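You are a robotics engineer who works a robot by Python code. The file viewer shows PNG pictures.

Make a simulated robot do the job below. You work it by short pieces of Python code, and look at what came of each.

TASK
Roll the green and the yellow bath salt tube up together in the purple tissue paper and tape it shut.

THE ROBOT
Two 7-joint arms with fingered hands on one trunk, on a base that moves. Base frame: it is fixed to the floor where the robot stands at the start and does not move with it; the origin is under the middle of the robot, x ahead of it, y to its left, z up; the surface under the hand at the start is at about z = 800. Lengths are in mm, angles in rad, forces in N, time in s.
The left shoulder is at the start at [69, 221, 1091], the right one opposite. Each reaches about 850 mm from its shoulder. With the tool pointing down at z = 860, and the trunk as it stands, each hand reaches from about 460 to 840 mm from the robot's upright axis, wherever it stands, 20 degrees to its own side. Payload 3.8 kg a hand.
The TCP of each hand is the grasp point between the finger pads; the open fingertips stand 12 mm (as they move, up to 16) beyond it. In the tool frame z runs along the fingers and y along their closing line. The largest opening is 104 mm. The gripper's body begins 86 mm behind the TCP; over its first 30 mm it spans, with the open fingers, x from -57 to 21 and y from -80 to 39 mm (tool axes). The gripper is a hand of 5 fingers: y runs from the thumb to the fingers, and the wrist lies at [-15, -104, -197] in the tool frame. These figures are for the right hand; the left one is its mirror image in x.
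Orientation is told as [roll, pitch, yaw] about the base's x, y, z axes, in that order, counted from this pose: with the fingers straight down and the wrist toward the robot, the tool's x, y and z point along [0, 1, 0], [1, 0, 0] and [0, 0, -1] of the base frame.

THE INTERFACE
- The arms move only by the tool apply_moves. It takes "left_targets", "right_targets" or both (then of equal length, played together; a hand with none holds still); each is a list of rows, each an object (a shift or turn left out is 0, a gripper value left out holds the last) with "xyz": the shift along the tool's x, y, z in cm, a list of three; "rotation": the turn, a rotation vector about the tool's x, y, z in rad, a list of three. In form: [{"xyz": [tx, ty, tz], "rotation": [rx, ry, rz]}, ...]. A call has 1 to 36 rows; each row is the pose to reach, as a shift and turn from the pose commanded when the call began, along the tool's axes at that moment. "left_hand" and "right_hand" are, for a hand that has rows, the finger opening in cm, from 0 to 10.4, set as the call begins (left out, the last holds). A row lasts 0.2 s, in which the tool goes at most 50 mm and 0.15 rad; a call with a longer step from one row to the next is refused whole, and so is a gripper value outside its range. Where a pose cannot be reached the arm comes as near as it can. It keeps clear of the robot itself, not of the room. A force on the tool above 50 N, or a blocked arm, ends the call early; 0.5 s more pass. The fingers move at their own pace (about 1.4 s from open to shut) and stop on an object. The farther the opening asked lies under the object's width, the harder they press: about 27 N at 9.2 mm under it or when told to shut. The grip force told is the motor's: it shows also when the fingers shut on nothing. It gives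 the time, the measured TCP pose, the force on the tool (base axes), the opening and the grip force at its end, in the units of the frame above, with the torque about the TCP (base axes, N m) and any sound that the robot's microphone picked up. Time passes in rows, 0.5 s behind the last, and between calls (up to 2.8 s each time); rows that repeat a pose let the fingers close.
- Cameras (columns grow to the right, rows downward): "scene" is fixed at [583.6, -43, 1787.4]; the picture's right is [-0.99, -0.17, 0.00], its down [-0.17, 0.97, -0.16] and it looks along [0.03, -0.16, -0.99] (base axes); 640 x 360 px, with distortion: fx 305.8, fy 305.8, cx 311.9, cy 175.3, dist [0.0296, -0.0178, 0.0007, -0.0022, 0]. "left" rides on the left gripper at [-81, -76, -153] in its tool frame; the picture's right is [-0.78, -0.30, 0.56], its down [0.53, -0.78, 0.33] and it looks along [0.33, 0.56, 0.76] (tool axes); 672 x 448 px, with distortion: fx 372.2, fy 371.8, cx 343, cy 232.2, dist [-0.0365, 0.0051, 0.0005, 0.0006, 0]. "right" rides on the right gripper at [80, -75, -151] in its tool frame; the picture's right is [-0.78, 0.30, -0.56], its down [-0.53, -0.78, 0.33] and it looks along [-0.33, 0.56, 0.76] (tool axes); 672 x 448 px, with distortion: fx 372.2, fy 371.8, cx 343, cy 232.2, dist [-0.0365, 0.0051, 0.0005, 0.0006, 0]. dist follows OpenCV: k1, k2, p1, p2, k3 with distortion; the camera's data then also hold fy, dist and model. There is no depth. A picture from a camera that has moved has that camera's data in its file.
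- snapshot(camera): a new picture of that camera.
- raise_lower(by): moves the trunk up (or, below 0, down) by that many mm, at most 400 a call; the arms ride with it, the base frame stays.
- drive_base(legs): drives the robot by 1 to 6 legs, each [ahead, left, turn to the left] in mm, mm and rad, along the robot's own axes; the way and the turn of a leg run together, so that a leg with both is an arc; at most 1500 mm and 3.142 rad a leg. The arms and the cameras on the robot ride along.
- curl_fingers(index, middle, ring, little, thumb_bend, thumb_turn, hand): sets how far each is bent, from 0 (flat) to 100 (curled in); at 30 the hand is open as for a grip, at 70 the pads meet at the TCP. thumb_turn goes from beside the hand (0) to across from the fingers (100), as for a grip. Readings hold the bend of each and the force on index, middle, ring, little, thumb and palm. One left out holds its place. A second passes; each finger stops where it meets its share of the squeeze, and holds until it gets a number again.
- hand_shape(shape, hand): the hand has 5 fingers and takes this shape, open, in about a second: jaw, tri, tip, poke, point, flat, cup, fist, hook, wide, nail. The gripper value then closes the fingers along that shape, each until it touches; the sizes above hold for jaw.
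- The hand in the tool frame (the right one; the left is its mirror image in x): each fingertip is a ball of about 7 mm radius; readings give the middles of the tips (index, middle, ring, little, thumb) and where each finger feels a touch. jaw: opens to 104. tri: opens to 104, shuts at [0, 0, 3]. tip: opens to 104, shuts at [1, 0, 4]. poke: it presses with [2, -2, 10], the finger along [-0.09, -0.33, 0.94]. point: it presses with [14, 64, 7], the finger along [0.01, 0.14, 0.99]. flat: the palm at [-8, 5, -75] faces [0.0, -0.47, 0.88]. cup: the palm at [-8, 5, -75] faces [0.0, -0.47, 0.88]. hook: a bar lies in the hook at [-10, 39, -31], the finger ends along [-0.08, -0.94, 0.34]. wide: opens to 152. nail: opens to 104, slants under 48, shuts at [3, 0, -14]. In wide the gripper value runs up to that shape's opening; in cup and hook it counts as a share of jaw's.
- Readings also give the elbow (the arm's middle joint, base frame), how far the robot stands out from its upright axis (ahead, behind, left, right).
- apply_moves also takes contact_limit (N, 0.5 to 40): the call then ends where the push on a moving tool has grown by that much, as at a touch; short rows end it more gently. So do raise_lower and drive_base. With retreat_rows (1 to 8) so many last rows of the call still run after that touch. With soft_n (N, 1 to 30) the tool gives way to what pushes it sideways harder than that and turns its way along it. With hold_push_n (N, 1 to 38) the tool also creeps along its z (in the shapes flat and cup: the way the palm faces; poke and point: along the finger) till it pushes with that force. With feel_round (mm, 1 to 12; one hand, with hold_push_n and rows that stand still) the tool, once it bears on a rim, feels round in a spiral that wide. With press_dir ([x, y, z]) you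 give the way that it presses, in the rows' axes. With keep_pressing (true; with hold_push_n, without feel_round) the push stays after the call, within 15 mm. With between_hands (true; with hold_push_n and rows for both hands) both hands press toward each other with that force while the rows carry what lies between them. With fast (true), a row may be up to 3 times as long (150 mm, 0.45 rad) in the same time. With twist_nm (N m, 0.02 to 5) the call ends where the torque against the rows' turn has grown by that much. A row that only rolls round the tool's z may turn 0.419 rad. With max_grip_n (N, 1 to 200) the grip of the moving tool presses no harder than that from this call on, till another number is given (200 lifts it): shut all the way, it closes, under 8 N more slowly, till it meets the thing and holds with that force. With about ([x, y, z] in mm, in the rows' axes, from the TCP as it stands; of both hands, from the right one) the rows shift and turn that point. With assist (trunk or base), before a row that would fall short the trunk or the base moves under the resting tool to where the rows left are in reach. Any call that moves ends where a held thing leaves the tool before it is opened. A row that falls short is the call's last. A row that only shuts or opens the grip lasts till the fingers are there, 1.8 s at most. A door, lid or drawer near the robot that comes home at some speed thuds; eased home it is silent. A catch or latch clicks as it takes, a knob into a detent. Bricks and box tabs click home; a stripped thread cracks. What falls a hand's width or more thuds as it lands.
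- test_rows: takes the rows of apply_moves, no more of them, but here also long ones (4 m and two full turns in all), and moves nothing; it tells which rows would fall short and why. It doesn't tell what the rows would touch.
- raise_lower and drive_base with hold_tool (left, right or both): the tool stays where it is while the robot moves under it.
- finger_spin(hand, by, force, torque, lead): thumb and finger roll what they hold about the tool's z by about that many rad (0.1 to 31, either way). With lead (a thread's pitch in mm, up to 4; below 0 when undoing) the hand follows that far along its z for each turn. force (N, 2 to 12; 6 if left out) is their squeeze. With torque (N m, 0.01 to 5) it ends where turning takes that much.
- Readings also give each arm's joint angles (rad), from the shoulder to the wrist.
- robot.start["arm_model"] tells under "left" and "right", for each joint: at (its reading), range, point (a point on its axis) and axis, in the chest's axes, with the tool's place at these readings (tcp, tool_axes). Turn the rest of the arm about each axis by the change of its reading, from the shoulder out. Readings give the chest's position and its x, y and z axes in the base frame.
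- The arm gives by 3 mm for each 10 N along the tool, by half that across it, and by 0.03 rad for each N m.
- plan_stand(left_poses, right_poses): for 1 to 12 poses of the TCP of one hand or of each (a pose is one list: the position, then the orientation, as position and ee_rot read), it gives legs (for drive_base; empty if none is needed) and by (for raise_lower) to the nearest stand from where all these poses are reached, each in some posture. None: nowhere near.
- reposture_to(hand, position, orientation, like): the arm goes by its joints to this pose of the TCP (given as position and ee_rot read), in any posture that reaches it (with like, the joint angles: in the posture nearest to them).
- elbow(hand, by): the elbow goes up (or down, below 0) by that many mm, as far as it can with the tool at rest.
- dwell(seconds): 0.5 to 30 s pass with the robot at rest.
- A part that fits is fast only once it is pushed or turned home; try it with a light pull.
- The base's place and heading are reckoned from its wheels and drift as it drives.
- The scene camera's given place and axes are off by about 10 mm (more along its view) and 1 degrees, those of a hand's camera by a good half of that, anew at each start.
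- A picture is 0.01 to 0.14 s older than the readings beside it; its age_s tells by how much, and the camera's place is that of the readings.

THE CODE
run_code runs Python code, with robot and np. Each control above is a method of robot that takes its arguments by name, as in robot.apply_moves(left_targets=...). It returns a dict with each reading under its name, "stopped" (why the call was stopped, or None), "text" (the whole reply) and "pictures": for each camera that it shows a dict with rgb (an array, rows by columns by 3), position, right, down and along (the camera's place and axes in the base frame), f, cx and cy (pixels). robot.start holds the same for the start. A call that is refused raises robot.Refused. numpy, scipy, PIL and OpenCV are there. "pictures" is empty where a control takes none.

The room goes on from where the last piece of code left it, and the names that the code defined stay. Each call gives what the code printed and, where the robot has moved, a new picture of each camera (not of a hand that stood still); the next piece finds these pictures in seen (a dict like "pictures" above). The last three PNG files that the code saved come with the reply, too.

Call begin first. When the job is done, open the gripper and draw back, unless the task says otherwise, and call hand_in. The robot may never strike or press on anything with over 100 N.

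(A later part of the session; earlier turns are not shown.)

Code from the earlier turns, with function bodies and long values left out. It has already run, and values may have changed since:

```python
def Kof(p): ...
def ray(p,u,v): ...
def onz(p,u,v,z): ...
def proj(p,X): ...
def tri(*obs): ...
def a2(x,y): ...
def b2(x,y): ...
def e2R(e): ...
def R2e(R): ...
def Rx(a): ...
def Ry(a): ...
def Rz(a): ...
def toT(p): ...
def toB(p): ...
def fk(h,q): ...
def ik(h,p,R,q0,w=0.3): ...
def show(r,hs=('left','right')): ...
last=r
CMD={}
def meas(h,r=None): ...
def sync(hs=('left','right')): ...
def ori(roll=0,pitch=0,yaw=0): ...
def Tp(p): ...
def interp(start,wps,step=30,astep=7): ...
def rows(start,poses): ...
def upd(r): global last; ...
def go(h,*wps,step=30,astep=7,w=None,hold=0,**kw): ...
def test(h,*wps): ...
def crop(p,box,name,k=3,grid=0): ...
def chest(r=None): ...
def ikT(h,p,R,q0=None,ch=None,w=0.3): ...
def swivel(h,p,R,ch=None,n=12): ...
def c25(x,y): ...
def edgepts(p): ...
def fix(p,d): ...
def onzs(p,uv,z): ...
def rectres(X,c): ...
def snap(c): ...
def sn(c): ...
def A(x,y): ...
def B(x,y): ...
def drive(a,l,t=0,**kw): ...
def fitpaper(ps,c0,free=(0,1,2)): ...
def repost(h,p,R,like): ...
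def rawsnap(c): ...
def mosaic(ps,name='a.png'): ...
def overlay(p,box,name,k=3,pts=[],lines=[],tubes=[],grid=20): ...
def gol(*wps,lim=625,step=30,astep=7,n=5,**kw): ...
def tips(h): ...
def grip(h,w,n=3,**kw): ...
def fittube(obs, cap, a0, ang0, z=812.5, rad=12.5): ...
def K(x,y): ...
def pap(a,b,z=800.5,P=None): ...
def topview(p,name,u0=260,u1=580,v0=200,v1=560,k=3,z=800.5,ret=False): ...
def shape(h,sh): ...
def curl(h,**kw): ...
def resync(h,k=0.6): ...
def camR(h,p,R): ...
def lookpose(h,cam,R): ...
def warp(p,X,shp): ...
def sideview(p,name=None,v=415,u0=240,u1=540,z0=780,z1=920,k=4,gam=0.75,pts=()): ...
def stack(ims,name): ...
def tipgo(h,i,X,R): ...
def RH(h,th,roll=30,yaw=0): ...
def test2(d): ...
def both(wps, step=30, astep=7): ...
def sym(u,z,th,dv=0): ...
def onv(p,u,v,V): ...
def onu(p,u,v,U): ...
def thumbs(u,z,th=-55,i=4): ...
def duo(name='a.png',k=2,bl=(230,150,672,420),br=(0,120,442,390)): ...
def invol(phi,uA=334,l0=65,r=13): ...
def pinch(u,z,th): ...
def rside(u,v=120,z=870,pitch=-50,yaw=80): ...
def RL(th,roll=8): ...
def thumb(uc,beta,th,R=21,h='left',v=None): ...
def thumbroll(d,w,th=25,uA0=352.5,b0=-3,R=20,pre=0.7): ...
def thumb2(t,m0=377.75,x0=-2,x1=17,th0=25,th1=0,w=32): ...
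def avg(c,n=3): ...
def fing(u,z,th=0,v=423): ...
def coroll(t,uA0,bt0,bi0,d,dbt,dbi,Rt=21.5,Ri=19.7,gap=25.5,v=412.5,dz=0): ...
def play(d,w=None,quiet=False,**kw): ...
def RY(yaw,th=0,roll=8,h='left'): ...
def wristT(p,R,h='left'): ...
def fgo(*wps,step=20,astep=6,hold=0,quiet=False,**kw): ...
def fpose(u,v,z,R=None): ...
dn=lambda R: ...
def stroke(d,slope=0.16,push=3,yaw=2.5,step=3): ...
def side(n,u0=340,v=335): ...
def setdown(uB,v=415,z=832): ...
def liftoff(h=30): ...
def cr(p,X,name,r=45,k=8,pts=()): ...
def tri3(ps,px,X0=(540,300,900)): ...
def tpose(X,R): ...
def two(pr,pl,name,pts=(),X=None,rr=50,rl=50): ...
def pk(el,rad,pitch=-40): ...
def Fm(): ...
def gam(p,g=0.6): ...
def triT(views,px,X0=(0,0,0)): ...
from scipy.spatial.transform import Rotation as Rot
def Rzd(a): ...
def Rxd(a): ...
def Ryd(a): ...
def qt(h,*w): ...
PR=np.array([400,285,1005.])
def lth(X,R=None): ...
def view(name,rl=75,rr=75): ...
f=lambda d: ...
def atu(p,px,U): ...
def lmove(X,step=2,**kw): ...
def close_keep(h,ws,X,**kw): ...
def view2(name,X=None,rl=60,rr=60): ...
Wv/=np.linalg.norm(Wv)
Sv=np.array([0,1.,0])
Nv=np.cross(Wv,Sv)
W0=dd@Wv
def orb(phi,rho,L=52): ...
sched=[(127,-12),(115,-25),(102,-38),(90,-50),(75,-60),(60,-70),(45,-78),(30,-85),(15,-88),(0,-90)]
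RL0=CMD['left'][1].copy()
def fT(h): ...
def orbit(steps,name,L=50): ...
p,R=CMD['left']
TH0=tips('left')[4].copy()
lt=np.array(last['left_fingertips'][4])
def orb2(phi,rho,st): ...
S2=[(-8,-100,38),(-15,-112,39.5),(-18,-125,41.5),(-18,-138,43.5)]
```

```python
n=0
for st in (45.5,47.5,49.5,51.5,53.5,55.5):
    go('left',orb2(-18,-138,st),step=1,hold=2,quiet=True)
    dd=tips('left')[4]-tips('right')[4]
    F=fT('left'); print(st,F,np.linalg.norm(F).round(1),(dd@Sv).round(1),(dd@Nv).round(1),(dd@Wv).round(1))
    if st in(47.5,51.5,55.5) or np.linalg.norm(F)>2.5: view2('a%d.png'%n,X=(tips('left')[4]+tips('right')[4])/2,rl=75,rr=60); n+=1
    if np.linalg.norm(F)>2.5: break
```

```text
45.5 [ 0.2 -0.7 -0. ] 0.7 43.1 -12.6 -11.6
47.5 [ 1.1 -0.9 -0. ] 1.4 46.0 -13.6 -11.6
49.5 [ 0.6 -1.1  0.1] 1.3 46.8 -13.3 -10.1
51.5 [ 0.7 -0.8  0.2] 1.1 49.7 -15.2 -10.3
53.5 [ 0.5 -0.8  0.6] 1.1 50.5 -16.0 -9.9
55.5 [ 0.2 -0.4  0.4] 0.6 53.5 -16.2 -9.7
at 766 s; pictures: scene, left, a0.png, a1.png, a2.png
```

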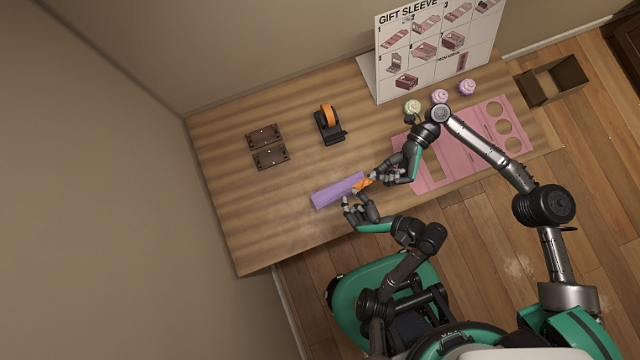

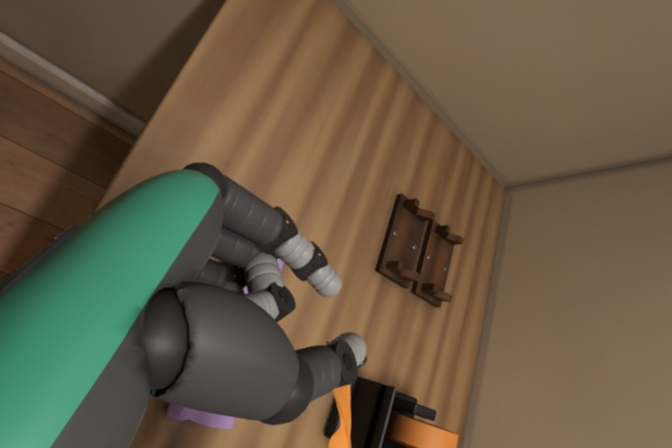

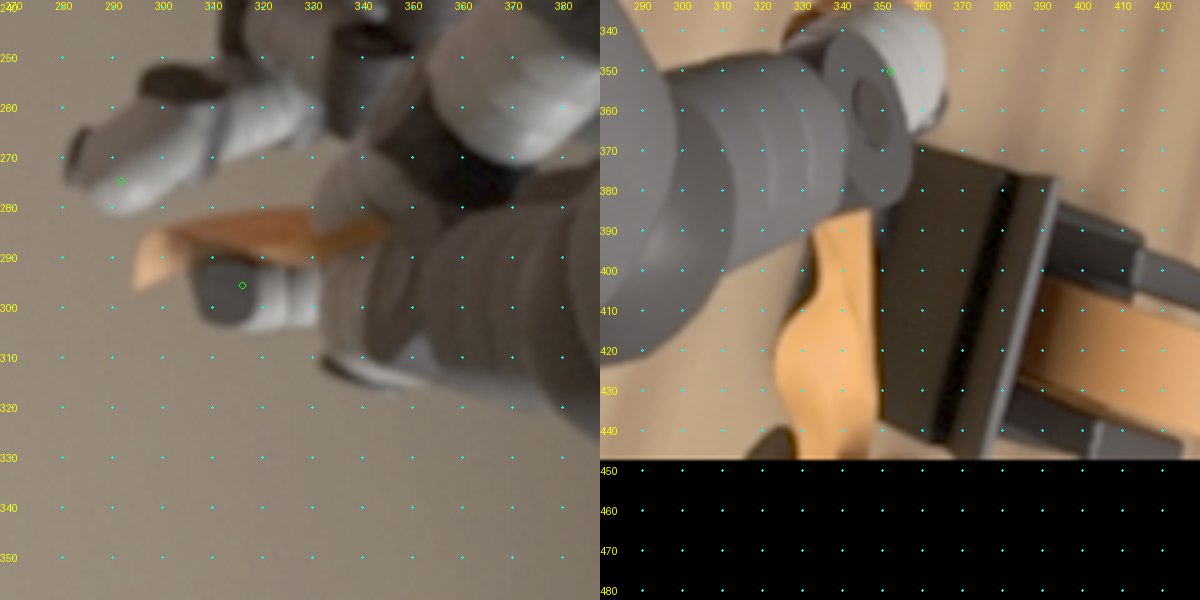

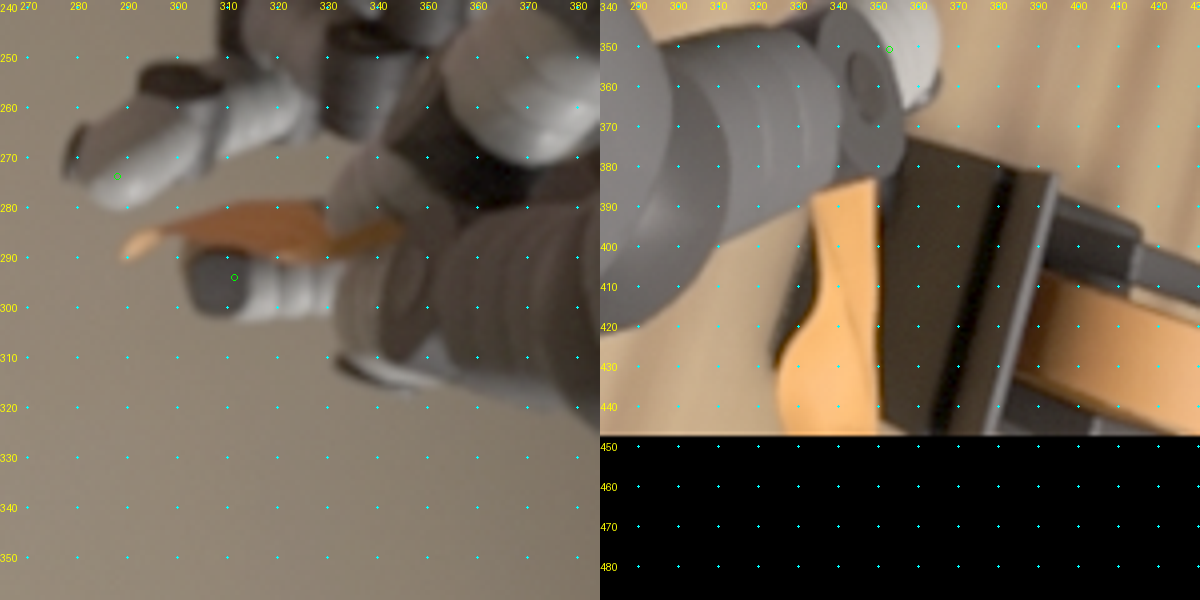

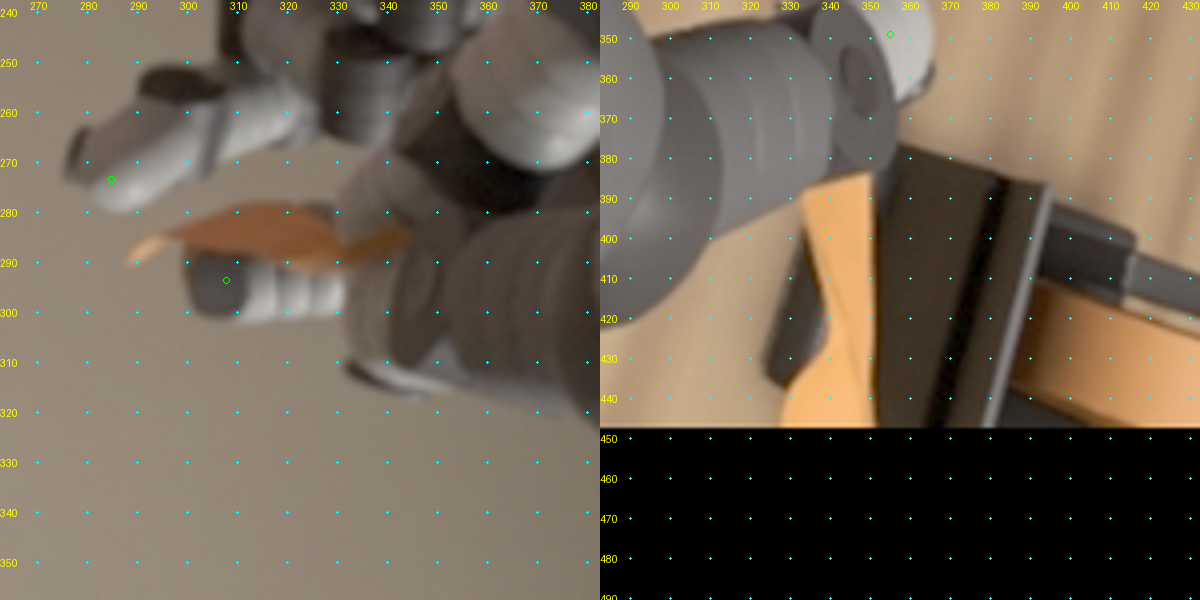

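```python
n=0
for st in (57.5,59.5,61.5,63.5,66,69,73):
    go('left',orb2(-18,-138,st),step=0.8,hold=2,quiet=True)
    dd=tips('left')[4]-tips('right')[4]
    F=fT('left'); print(st,F,np.linalg.norm(F).round(1),(dd@Sv).round(1),(dd@Nv).round(1),(dd@Wv).round(1))
    if st in(61.5,66,73) or np.linalg.norm(F)>2.5: view2('a%d.png'%n,X=(tips('left')[4]+tips('right')[4])/2,rl=75,rr=60); n+=1
    if np.linalg.norm(F)>2.5: break
```

```text
57.5 [ 0.3 -0.8 -0.2] 0.9 54.5 -16.4 -10.1
59.5 [ 0.  -0.7 -0.2] 0.7 57.8 -14.7 -12.9
61.5 [ 0.2 -0.6  0.4] 0.7 59.6 -18.0 -10.9
63.5 [ 0.3 -0.5  0. ] 0.6 60.8 -18.8 -10.9
66 [-0.1  0.2  0.1] 0.2 64.3 -20.2 -11.7
69 [ 0.   0.7 -0.3] 0.8 66.9 -22.1 -12.1
73 [ 0.3 -0.3 -0. ] 0.4 69.9 -22.8 -11.7
at 776 s; pictures: scene, left, a0.png, a1.png, a2.png
```

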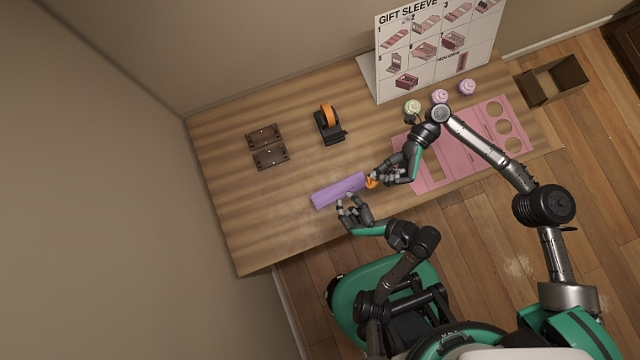

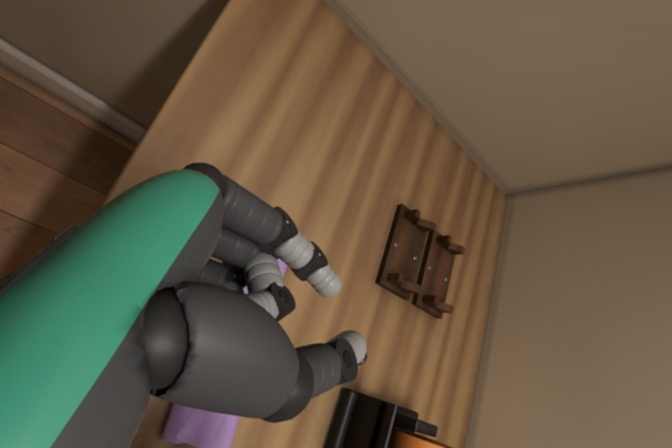

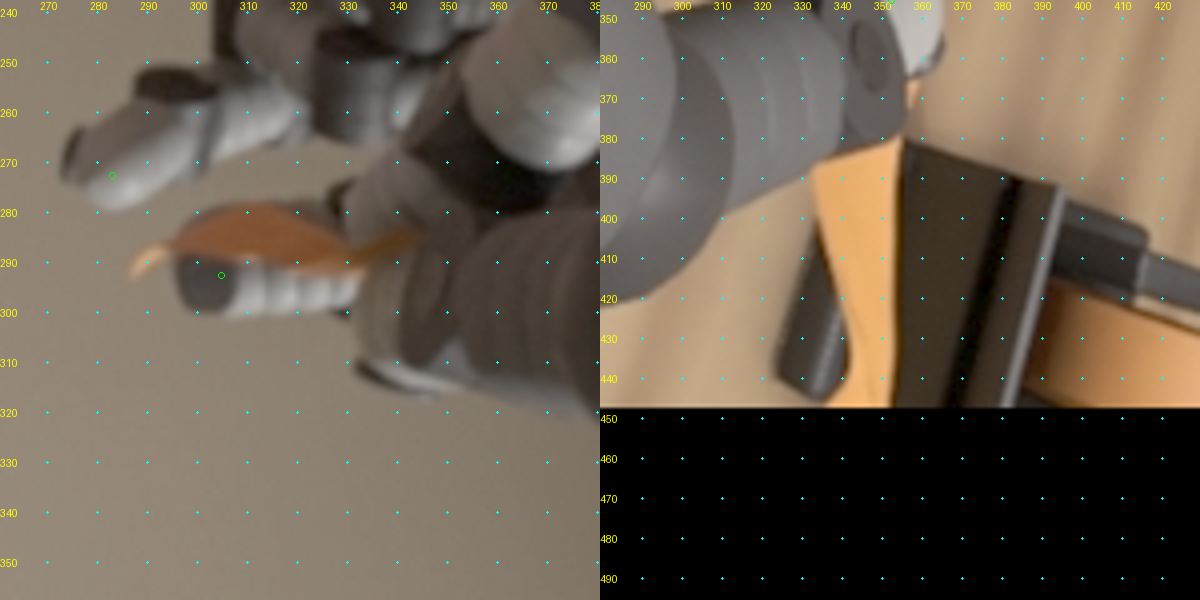

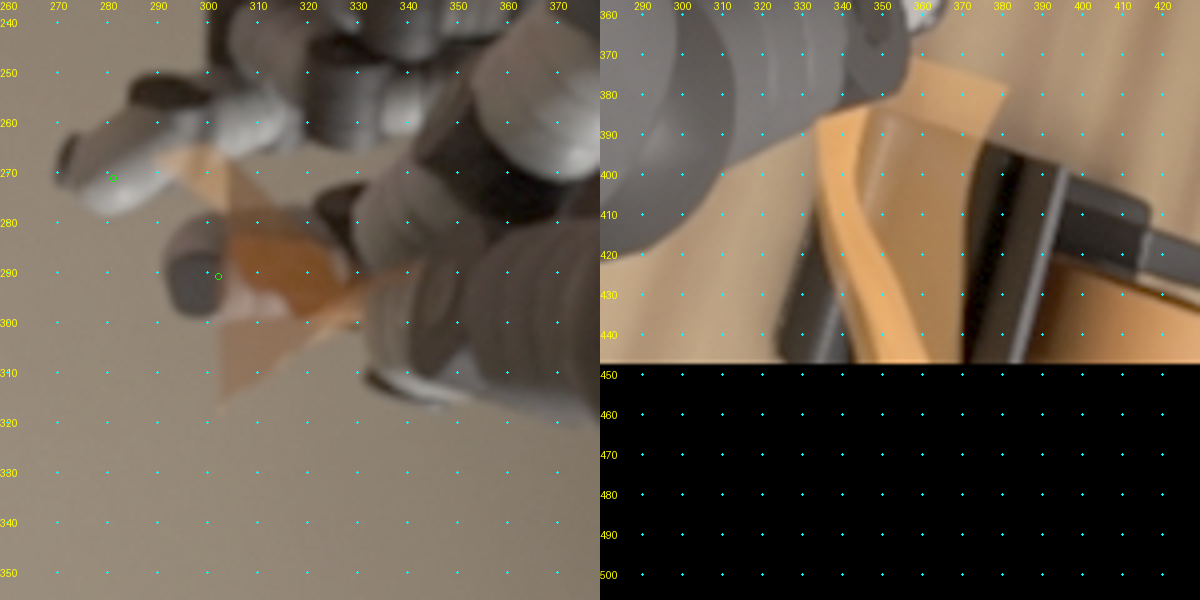

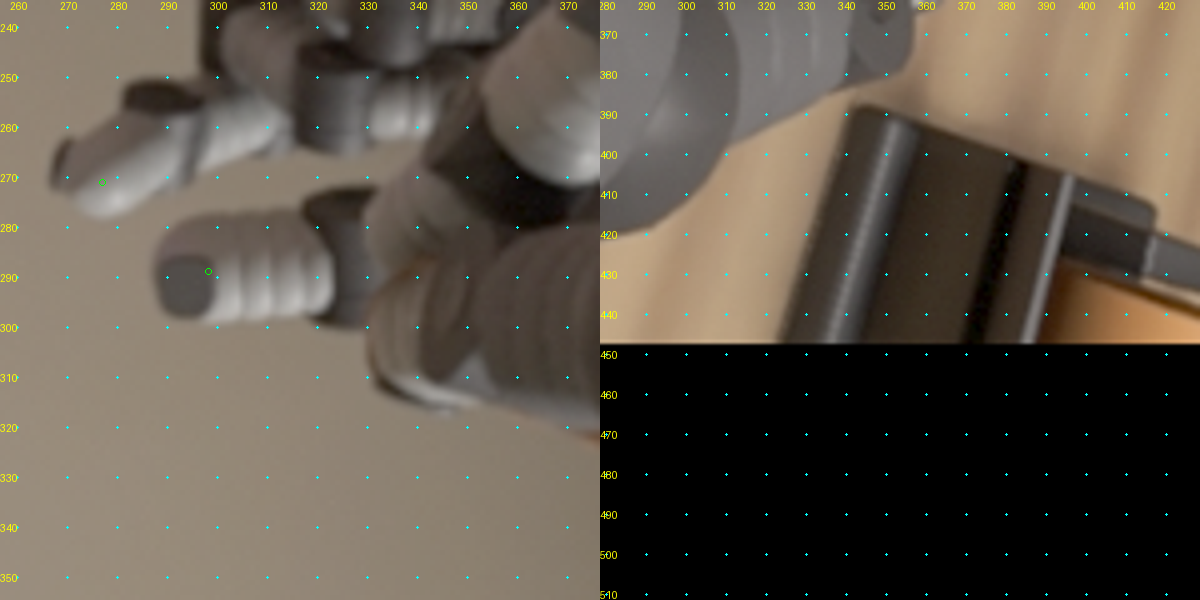

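```python
p,R=CMD['left']
go('left',(p+[-25,25,0],R),step=10,quiet=True)
go('left',([345,370,1020],Rot.from_rotvec(np.radians(-70)*Wv).as_matrix()@RL0),([335,350,1040],ori(0,-45,-25)),step=20,astep=6)
ims=[]
P=meas('right')
for i in range(3):
    two(gam(snap('right')),gam(snap('left')),'a%d.png'%i,rr=60,rl=60,X=P[0]+P[1]@np.array([-12,0,0.]))
    upd(robot.dwell(seconds=0.5))
print(last['right_fingertips'],last['right_gripper_force'])
```

```text
!! off by 22.264130101927005 58.193074591751895
TXT ['left hand out of reach, approached as far as the arm can: row 16 (row 16: joint 4 at its end (1 is at the shoulder); short by 2.0 mm and 0.087 rad)']
t 781.0 stopped: None | base [148.4, 270.4, -1.043] chest [164.2, 249.1, 1099.1]
  left T [ 344.   363.4 1024.7] rpy [-61.8 -37.1  54.5] F [ 0.6 -0.6 -0.2] w 20.1 gf 0.1 ff [0.1, 0.0, 0.1, 0.1, 0.0, 0.0] elb [ 20.  627.2 856.1] q [0.55, 0.567, -0.789, 2.51, -0.75, -1.442, 1.751]
[[1.3, 0.6, 3.4], [-8.6, -2.3, -58.4], [-25.3, -3.9, -65.5], [-37.4, -5.9, -70.5], [-3.5, -8.2, 3.9]] 8.2
at 783 s; pictures: scene, left, a0.png, a1.png, a2.png
```

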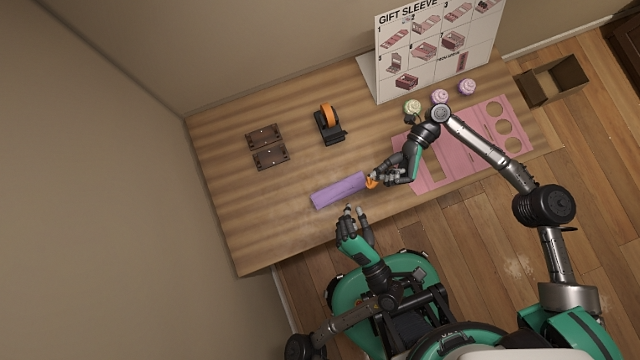

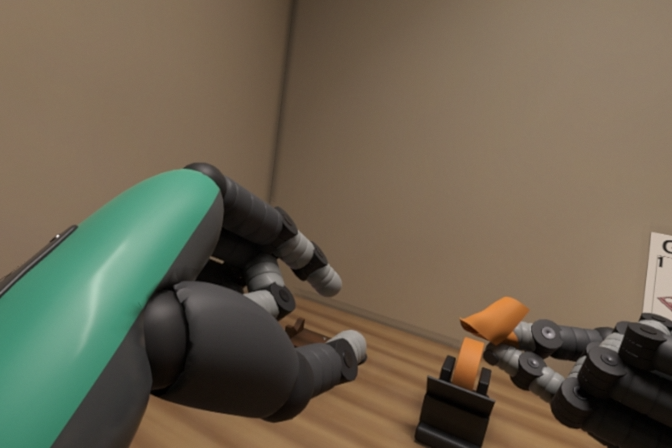

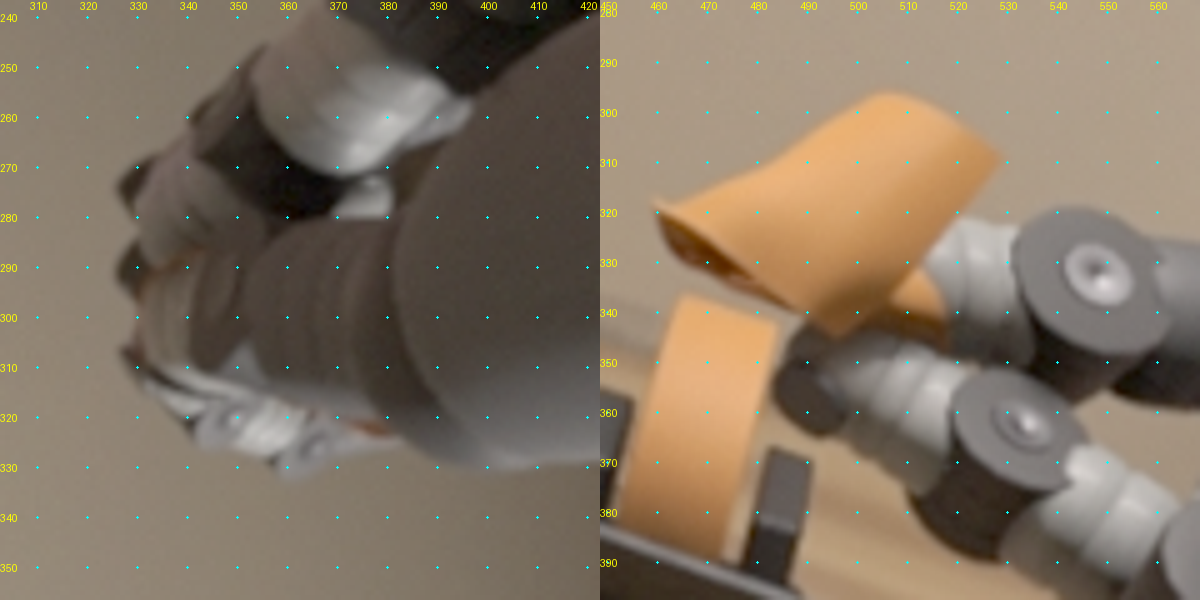

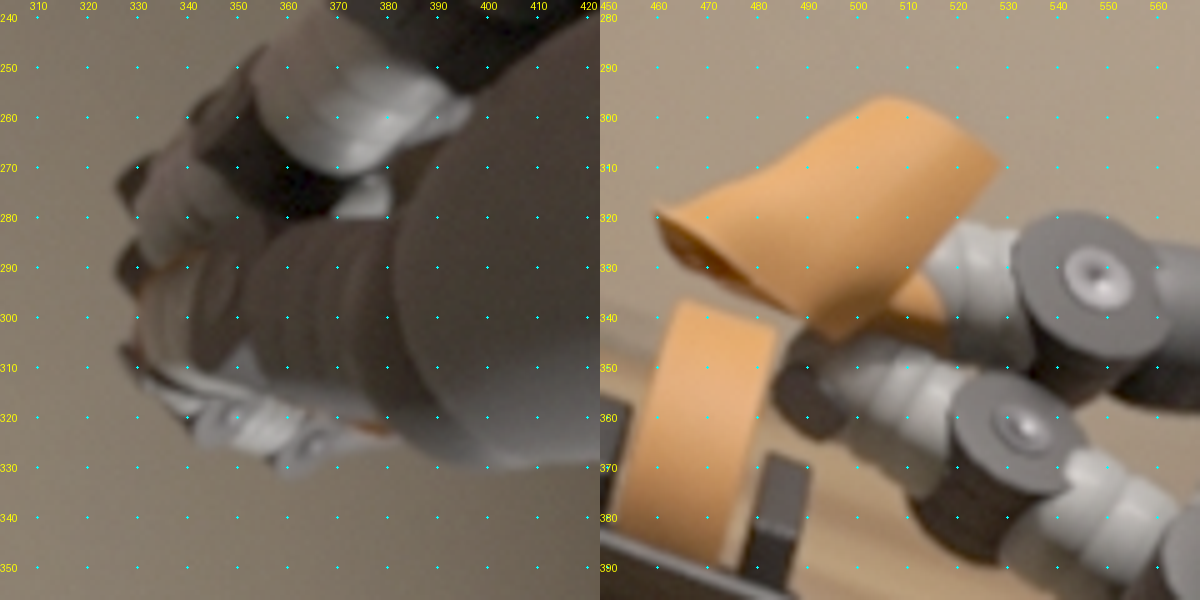

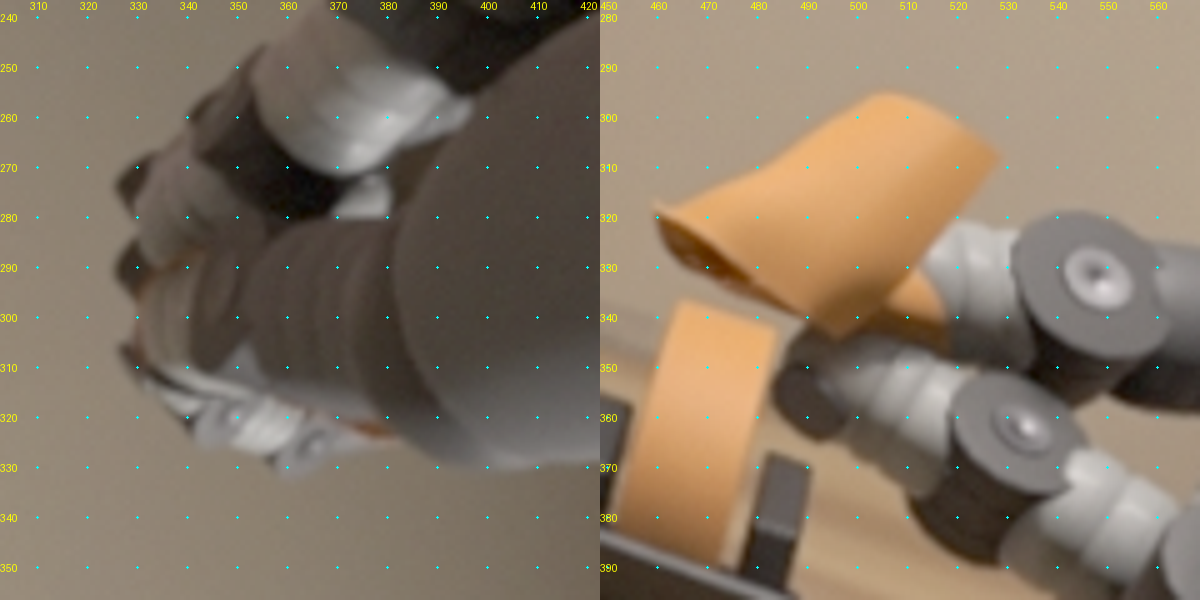

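```python
sync(['left'])
wp=[([370,385,1010],Rot.from_rotvec(np.radians(-30)*Wv).as_matrix()@ori(0,-55,-25)),([375,385,1000],ori(0,-58,-35))]
print(qt('left',*wp))
gol(*wp)
V2=[]
for i,pit in enumerate((150,110,70)):
    if i: go('right',(PR,ori(90,pit,0)),astep=5,quiet=True)
    pl=avg('left'); P=meas('right'); V2.append((pl,P))
    cr(gam(pl,0.7),P[0]+P[1]@np.array([-12,0,5.]),'a%d.png'%i,r=50,k=8,pts=list(tips('right')[[0,4]]))
```

```text
every row is in reach
elbow tucked [-31.  553.  809.3]
elbow tucked [-69.8 629.8 831.5]
TXT ['the left forearm leant on something, up to 31 N', 'stopped in row 5 (left hand): the arm was blocked (forearm on something outside); the commanded pose is now the measured one']
t 787.8 stopped: stopped in row 5 (left hand): the arm was blocked (forearm on something outside); the commanded pose is now the measured one | base [148.6, 270.5, -1.043] chest [163.2, 247.1, 1097.5]
  left T [ 373.9  385.8 1003.6] rpy [-15.  -59.7 -14.3] F [-0.6 -0.2  0.2] w 20.1 gf 0.1 ff [0.1, 0.0, 0.0, 0.0, 0.1, 0.0] elb [-53.4 701.9 892.1] q [0.223, 0.834, -0.194, 2.4, 0.063, -0.421, 0.909]
at 793 s; pictures: scene, right, left, a0.png, a1.png, a2.png
```

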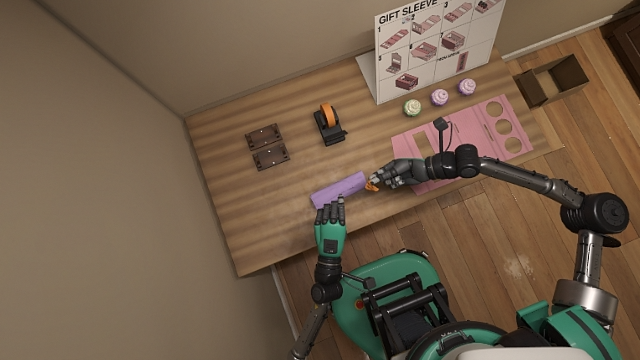

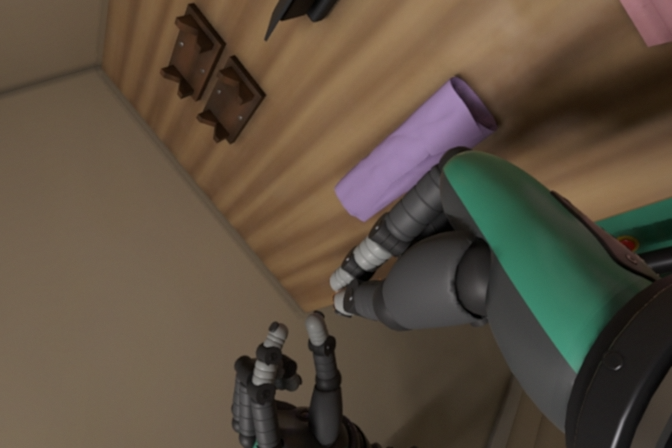

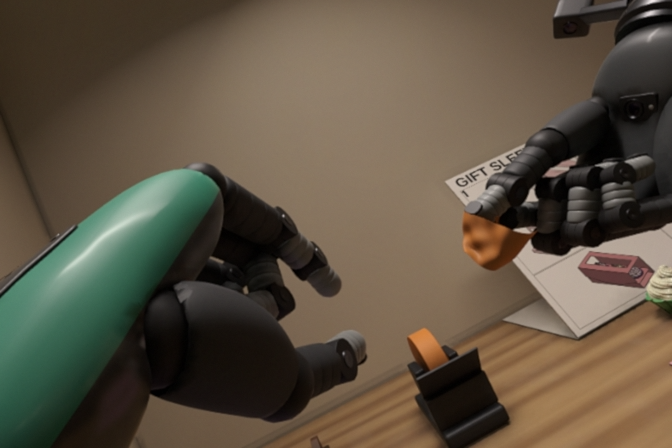

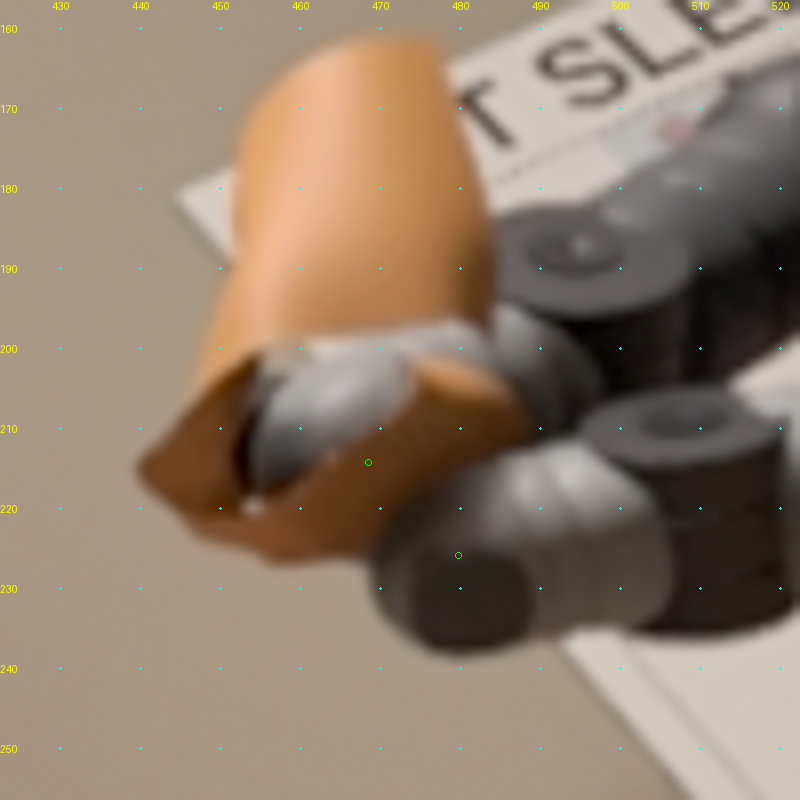

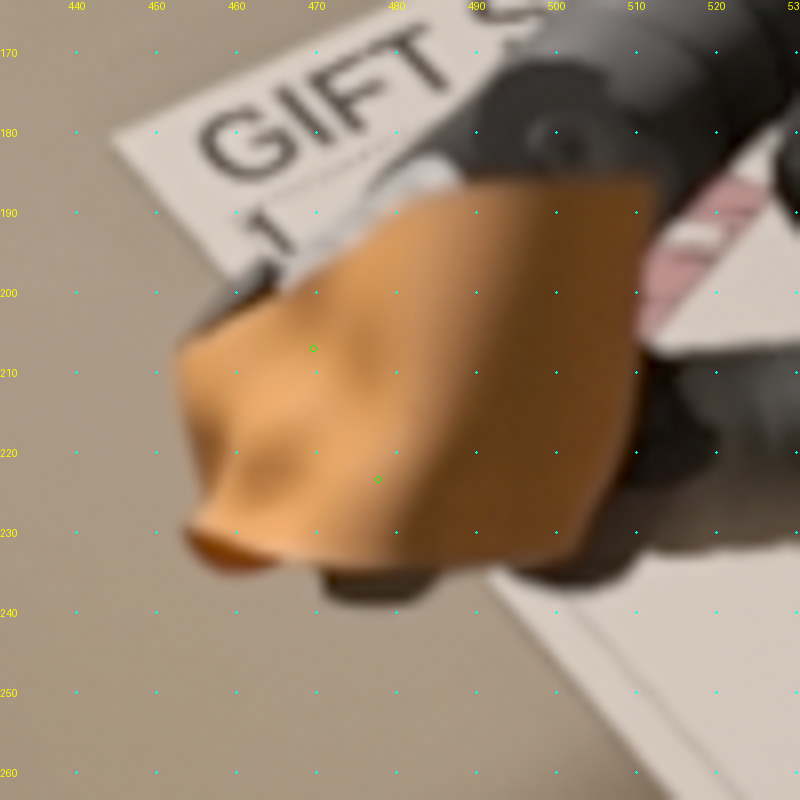

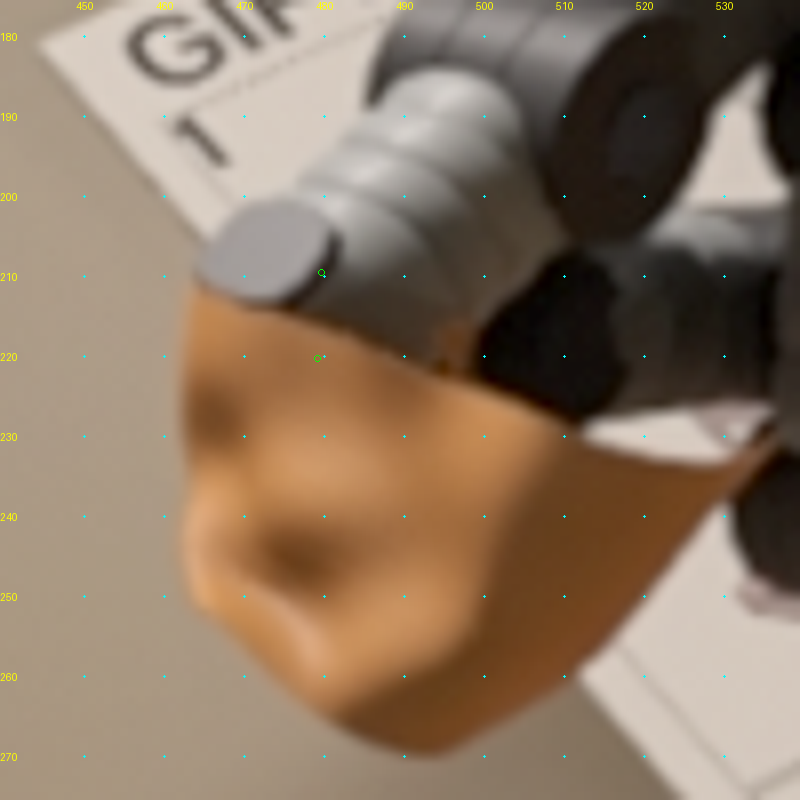

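```python
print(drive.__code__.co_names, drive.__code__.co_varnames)
drive(0,-130)
print(toT(last['left_elbow']),last['robot x, y, heading'],toT([last['robot x, y, heading'][0],last['robot x, y, heading'][1],0]))
r=robot.elbow(hand='left',by=-70); upd(r)
print(toT(last['left_elbow']),last['left_joint angles'],CMD['left'][0],meas('left')[0],CMD['right'][0],meas('right')[0],last['stops so far'])
```

```text
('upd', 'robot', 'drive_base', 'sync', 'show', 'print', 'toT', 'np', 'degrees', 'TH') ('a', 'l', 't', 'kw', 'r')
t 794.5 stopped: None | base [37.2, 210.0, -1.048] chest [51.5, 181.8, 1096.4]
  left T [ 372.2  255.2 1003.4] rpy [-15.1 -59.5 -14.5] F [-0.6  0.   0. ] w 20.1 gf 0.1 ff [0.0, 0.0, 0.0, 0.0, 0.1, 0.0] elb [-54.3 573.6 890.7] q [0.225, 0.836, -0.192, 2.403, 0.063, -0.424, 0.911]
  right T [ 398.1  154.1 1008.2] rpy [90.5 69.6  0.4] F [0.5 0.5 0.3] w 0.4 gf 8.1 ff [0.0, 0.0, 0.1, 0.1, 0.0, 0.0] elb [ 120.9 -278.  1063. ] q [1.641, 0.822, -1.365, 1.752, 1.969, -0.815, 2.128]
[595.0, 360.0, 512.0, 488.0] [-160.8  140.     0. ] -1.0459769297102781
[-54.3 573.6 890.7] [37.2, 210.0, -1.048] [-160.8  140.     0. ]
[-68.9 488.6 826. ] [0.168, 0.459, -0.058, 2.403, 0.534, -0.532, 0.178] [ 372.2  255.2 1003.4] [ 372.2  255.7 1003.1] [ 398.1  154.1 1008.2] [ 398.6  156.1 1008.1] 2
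at 796 s; pictures: scene, right, left
```

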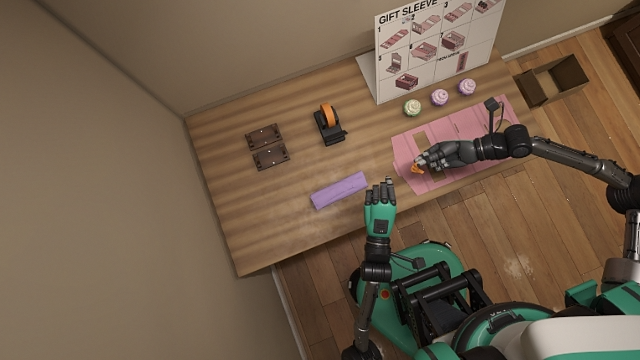

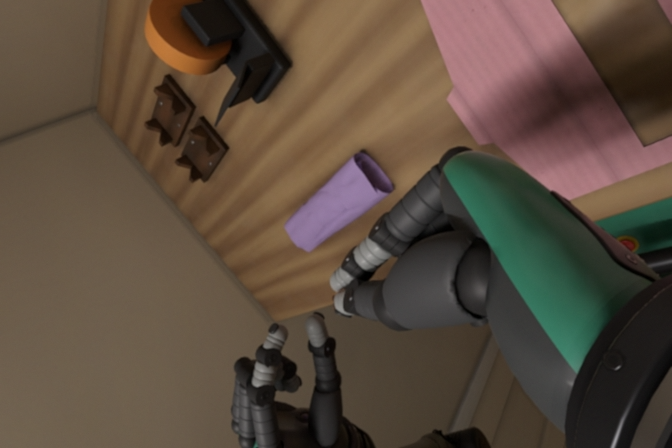

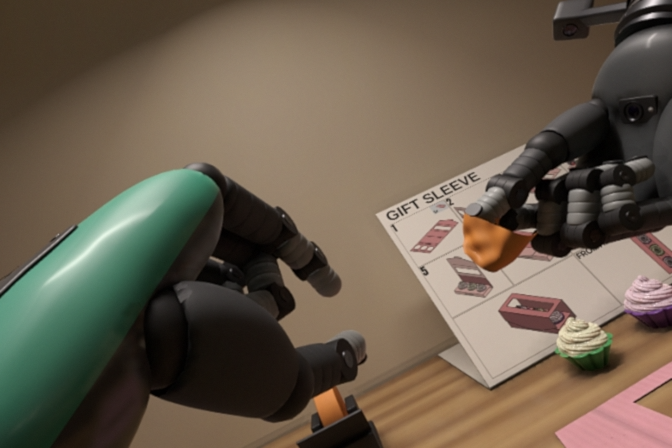

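```python
TQ={}
for k,px in {'E1':[(478,161),(513,186),(536,230)],'E2':[(483.5,197),(503,233),(493,270)],'B2':[(439.5,215),(453.5,229.5),(464.5,250)]}.items():
    X,res=triT(V2,px); TQ[k]=X; print(k,X,res)
# sample both long edges in view1 and view2 by epipolar matching
def match(pA,PA,a,pB,PB,poly):
    best=None
    for i in range(len(poly)-1):
        for t in np.linspace(0,1,12):
            b=np.array(poly[i])*(1-t)+np.array(poly[i+1])*t
            X,res=triT([(pA,PA),(pB,PB)],[a,b]); e=np.linalg.norm(res)
            if best is None or e<best[0]: best=(e,X,b)
    return best
up2=[(464,211),(480,216),(496,222),(512,229.5),(526,233),(536,230)]
lo2=[(464.5,250),(472,258),(481,266),(493,270)]
for a in [(453,207),(466,199),(476,192),(486,187),(499,185.5)]:
    e,X,b=match(*V2[1],a,*V2[2],up2); print('up',a,X,round(e,1),b)
for a in [(466,233),(480,234.5),(492,234.5)]:
    e,X,b=match(*V2[1],a,*V2[2],lo2); print('lo',a,X,round(e,1),b)
print(last['right_fingertips'])
```

```text
E1 [-36.9   0.6  -3.7] [ 1.5 -0.1 -2.1 -0.3  0.8  0.6]
E2 [-25.   18.   11.3] [-3.7  4.3 -4.1  4.1 11.2 -3. ]
B2 [-18.4   2.1  26.4] [ 0.7 -0.3 -1.   0.2  0.3  0.1]
up (453, 207) [ -7.3 -12.5  13.8] 0.3 [465.5 211.5]
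up (466, 199) [-19.5  -9.3  10.6] 0.2 [485.8 218.2]
up (476, 192) [-29.5  -7.    9. ] 0.2 [501.8 224.7]
up (486, 187) [-36.6  -4.6   7.1] 0.1 [515.8 230.5]
up (499, 185.5) [-38.4  -1.7   2.3] 0.2 [527.8 232.5]
lo (466, 233) [-26.5   8.9  25. ] 0.1 [479.4 264.5]
lo (480, 234.5) [-29.   13.3  20.6] 0.0 [491.9 269.6]
lo (492, 234.5) [-26.3  15.9  16.3] 5.8 [493. 270.]
[[1.9, 0.2, 2.7], [-8.6, -2.3, -58.4], [-25.3, -3.9, -65.5], [-37.4, -5.9, -70.5], [-5.0, -8.8, 4.3]]
at 796 s; pictures: none, as the robot has not moved
```

```python
def safeL(*wps,step=25,astep=5,**kw):
    t=qt('left',*wps)
    assert 'every row' in t, t
    return gol(*wps,lim=600,step=step,astep=astep,n=3,**kw)
safeL(([400,330,980],ori(0,-35,-25)),([440,430,920],ori(0,-10,-30)))
shape('left','jaw')
pL1=avg('left'); topview(pL1,'t2.png',u0=340,u1=520,v0=230,v1=470,k=4,z=816); print(pL1['position'])
```

```text
t 801.4 stopped: None | base [37.6, 210.2, -1.048] chest [53.9, 181.5, 1098.4]
  left T [440.6 430.1 921.2] rpy [ -0.1 -10.4 -30.2] F [-0.5 -0.1  0.5] w 20.1 gf 0.1 ff [0.0, 0.0, 0.1, 0.0, 0.0, 0.0] elb [ 38.2 581.2 943.6] q [0.78, 0.89, -0.195, 1.759, 1.185, -1.276, -0.182]
left jaw [32.0, 33.0, 33.0, 40.0, 35.0, 98.0] [[-5.5, 55.4, 4.9], [10.7, 56.2, 3.3], [28.0, 54.3, 2.2], [43.1, 48.9, -15.2], [-0.9, -59.7, 2.3]]
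[ 318.6  404.6 1051. ]
at 803 s; pictures: scene, left, t2.png
```

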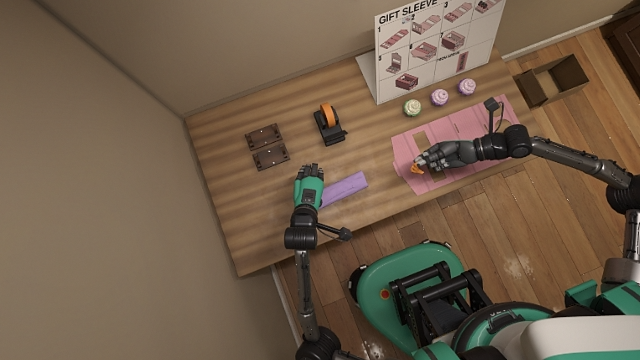

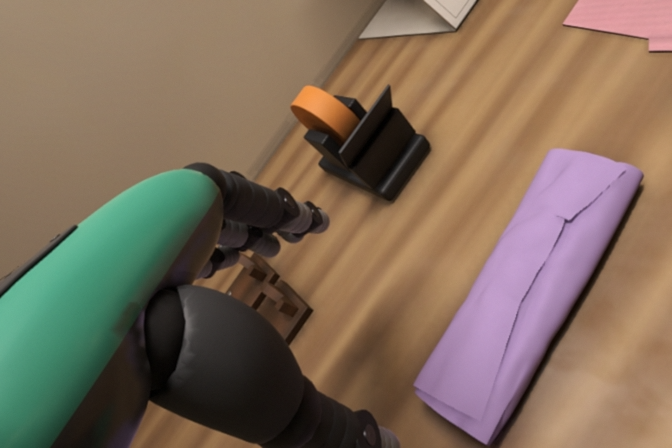

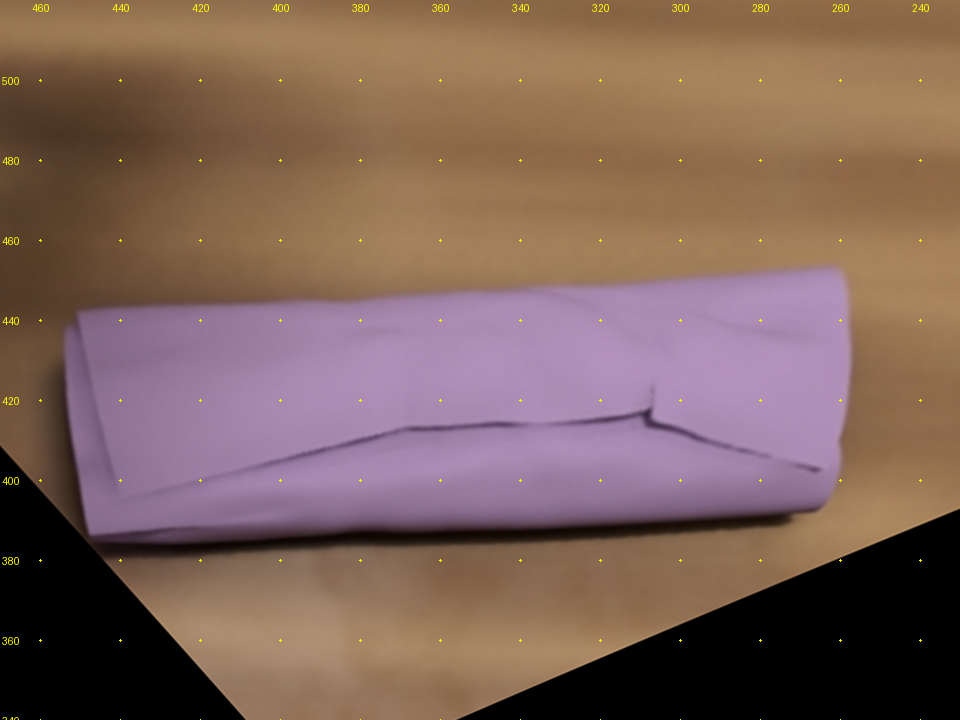

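```python
RJ=RY(2.7,-8,8)
ft=np.array(last['left_fingertips']); print(np.round(ft@RJ.T,1))
def jp(u,v,z): return (np.array([u,v,z])-RJ@ft[1],RJ)
safeL(jp(426,357,880),jp(426,357,848))
go('left',jp(426,357,836),step=2,contact_limit=2.5)
print(tips('left')[:3])
stroke(18,slope=0,yaw=2.7,push=3,step=2)
print(tips('left')[:3])
p,R=CMD['left']; go('left',(p+[0,0,10],R),step=3,quiet=True)
safeL((p+[0,0,50],R),([440,430,920],ori(0,-10,-30)))
pL1=avg('left'); topview(pL1,'t2.png',u0=340,u1=520,v0=230,v1=470,k=4,z=816); topview(pL1,'t.png',u0=340,u1=520,v0=230,v1=470,k=4,z=831)
```

```text
[[ 55.7  -3.5   3.7]
 [ 55.8  12.8   3.1]
 [ 53.3  30.    1.5]
 [ 45.   47.   15.8]
 [-58.7  -4.  -10.4]]
t 806.4 stopped: None | base [37.6, 210.2, -1.048] chest [54.0, 181.3, 1098.4]
  left T [371.  344.4 846.1] rpy [-8.3 -8.1  3. ] F [ 0.1 -0.5  0.2] w 102.6 gf 0.1 ff [0.0, 0.0, 0.0, 0.0, 0.0, 0.1] elb [ -3.4 563.6 891.8] q [0.463, 0.805, -0.286, 2.211, 0.525, -1.346, 0.761]
t 808.2 stopped: None | base [37.6, 210.2, -1.048] chest [54.0, 181.4, 1098.4]
  left T [372.  344.2 833.3] rpy [-8.3 -8.1  3. ] F [-0.7 -0.2  0. ] w 102.6 gf 0.1 ff [0.0, 0.0, 0.0, 0.1, 0.0, 0.0] elb [-10.5 562.5 890.8] q [0.436, 0.803, -0.291, 2.201, 0.506, -1.314, 0.761]
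[[425.9 339.7 837.8]
 [430.  358.4 837. ]
 [430.  374.7 836.7]]
t 810.4 stopped: None | base [37.6, 210.2, -1.048] chest [53.9, 181.4, 1098.4]
  left T [388.1 345.3 827.6] rpy [-8.3 -8.4  2.9] F [ 0.6 -0.   0.9] w 102.7 gf 0.2 ff [0.0, 0.0, 0.0, 0.0, 0.0, 0.1] elb [  4.1 554.2 887.4] q [0.482, 0.773, -0.321, 2.131, 0.497, -1.292, 0.735]
[[445.  341.2 833.3]
 [447.  359.5 830.1]
 [446.2 375.7 831.2]]
t 816.4 stopped: None | base [37.6, 210.2, -1.048] chest [54.0, 181.3, 1098.4]
  left T [440.5 429.6 918.4] rpy [ -0.1  -9.7 -30.2] F [-0.2  0.4 -0.2] w 102.7 gf 0.1 ff [0.0, 0.1, 0.1, 0.0, 0.0, 0.0] elb [ 42.8 582.7 949.2] q [0.794, 0.888, -0.209, 1.749, 1.187, -1.283, -0.183]
at 816 s; pictures: scene, left, t2.png, t.png
```

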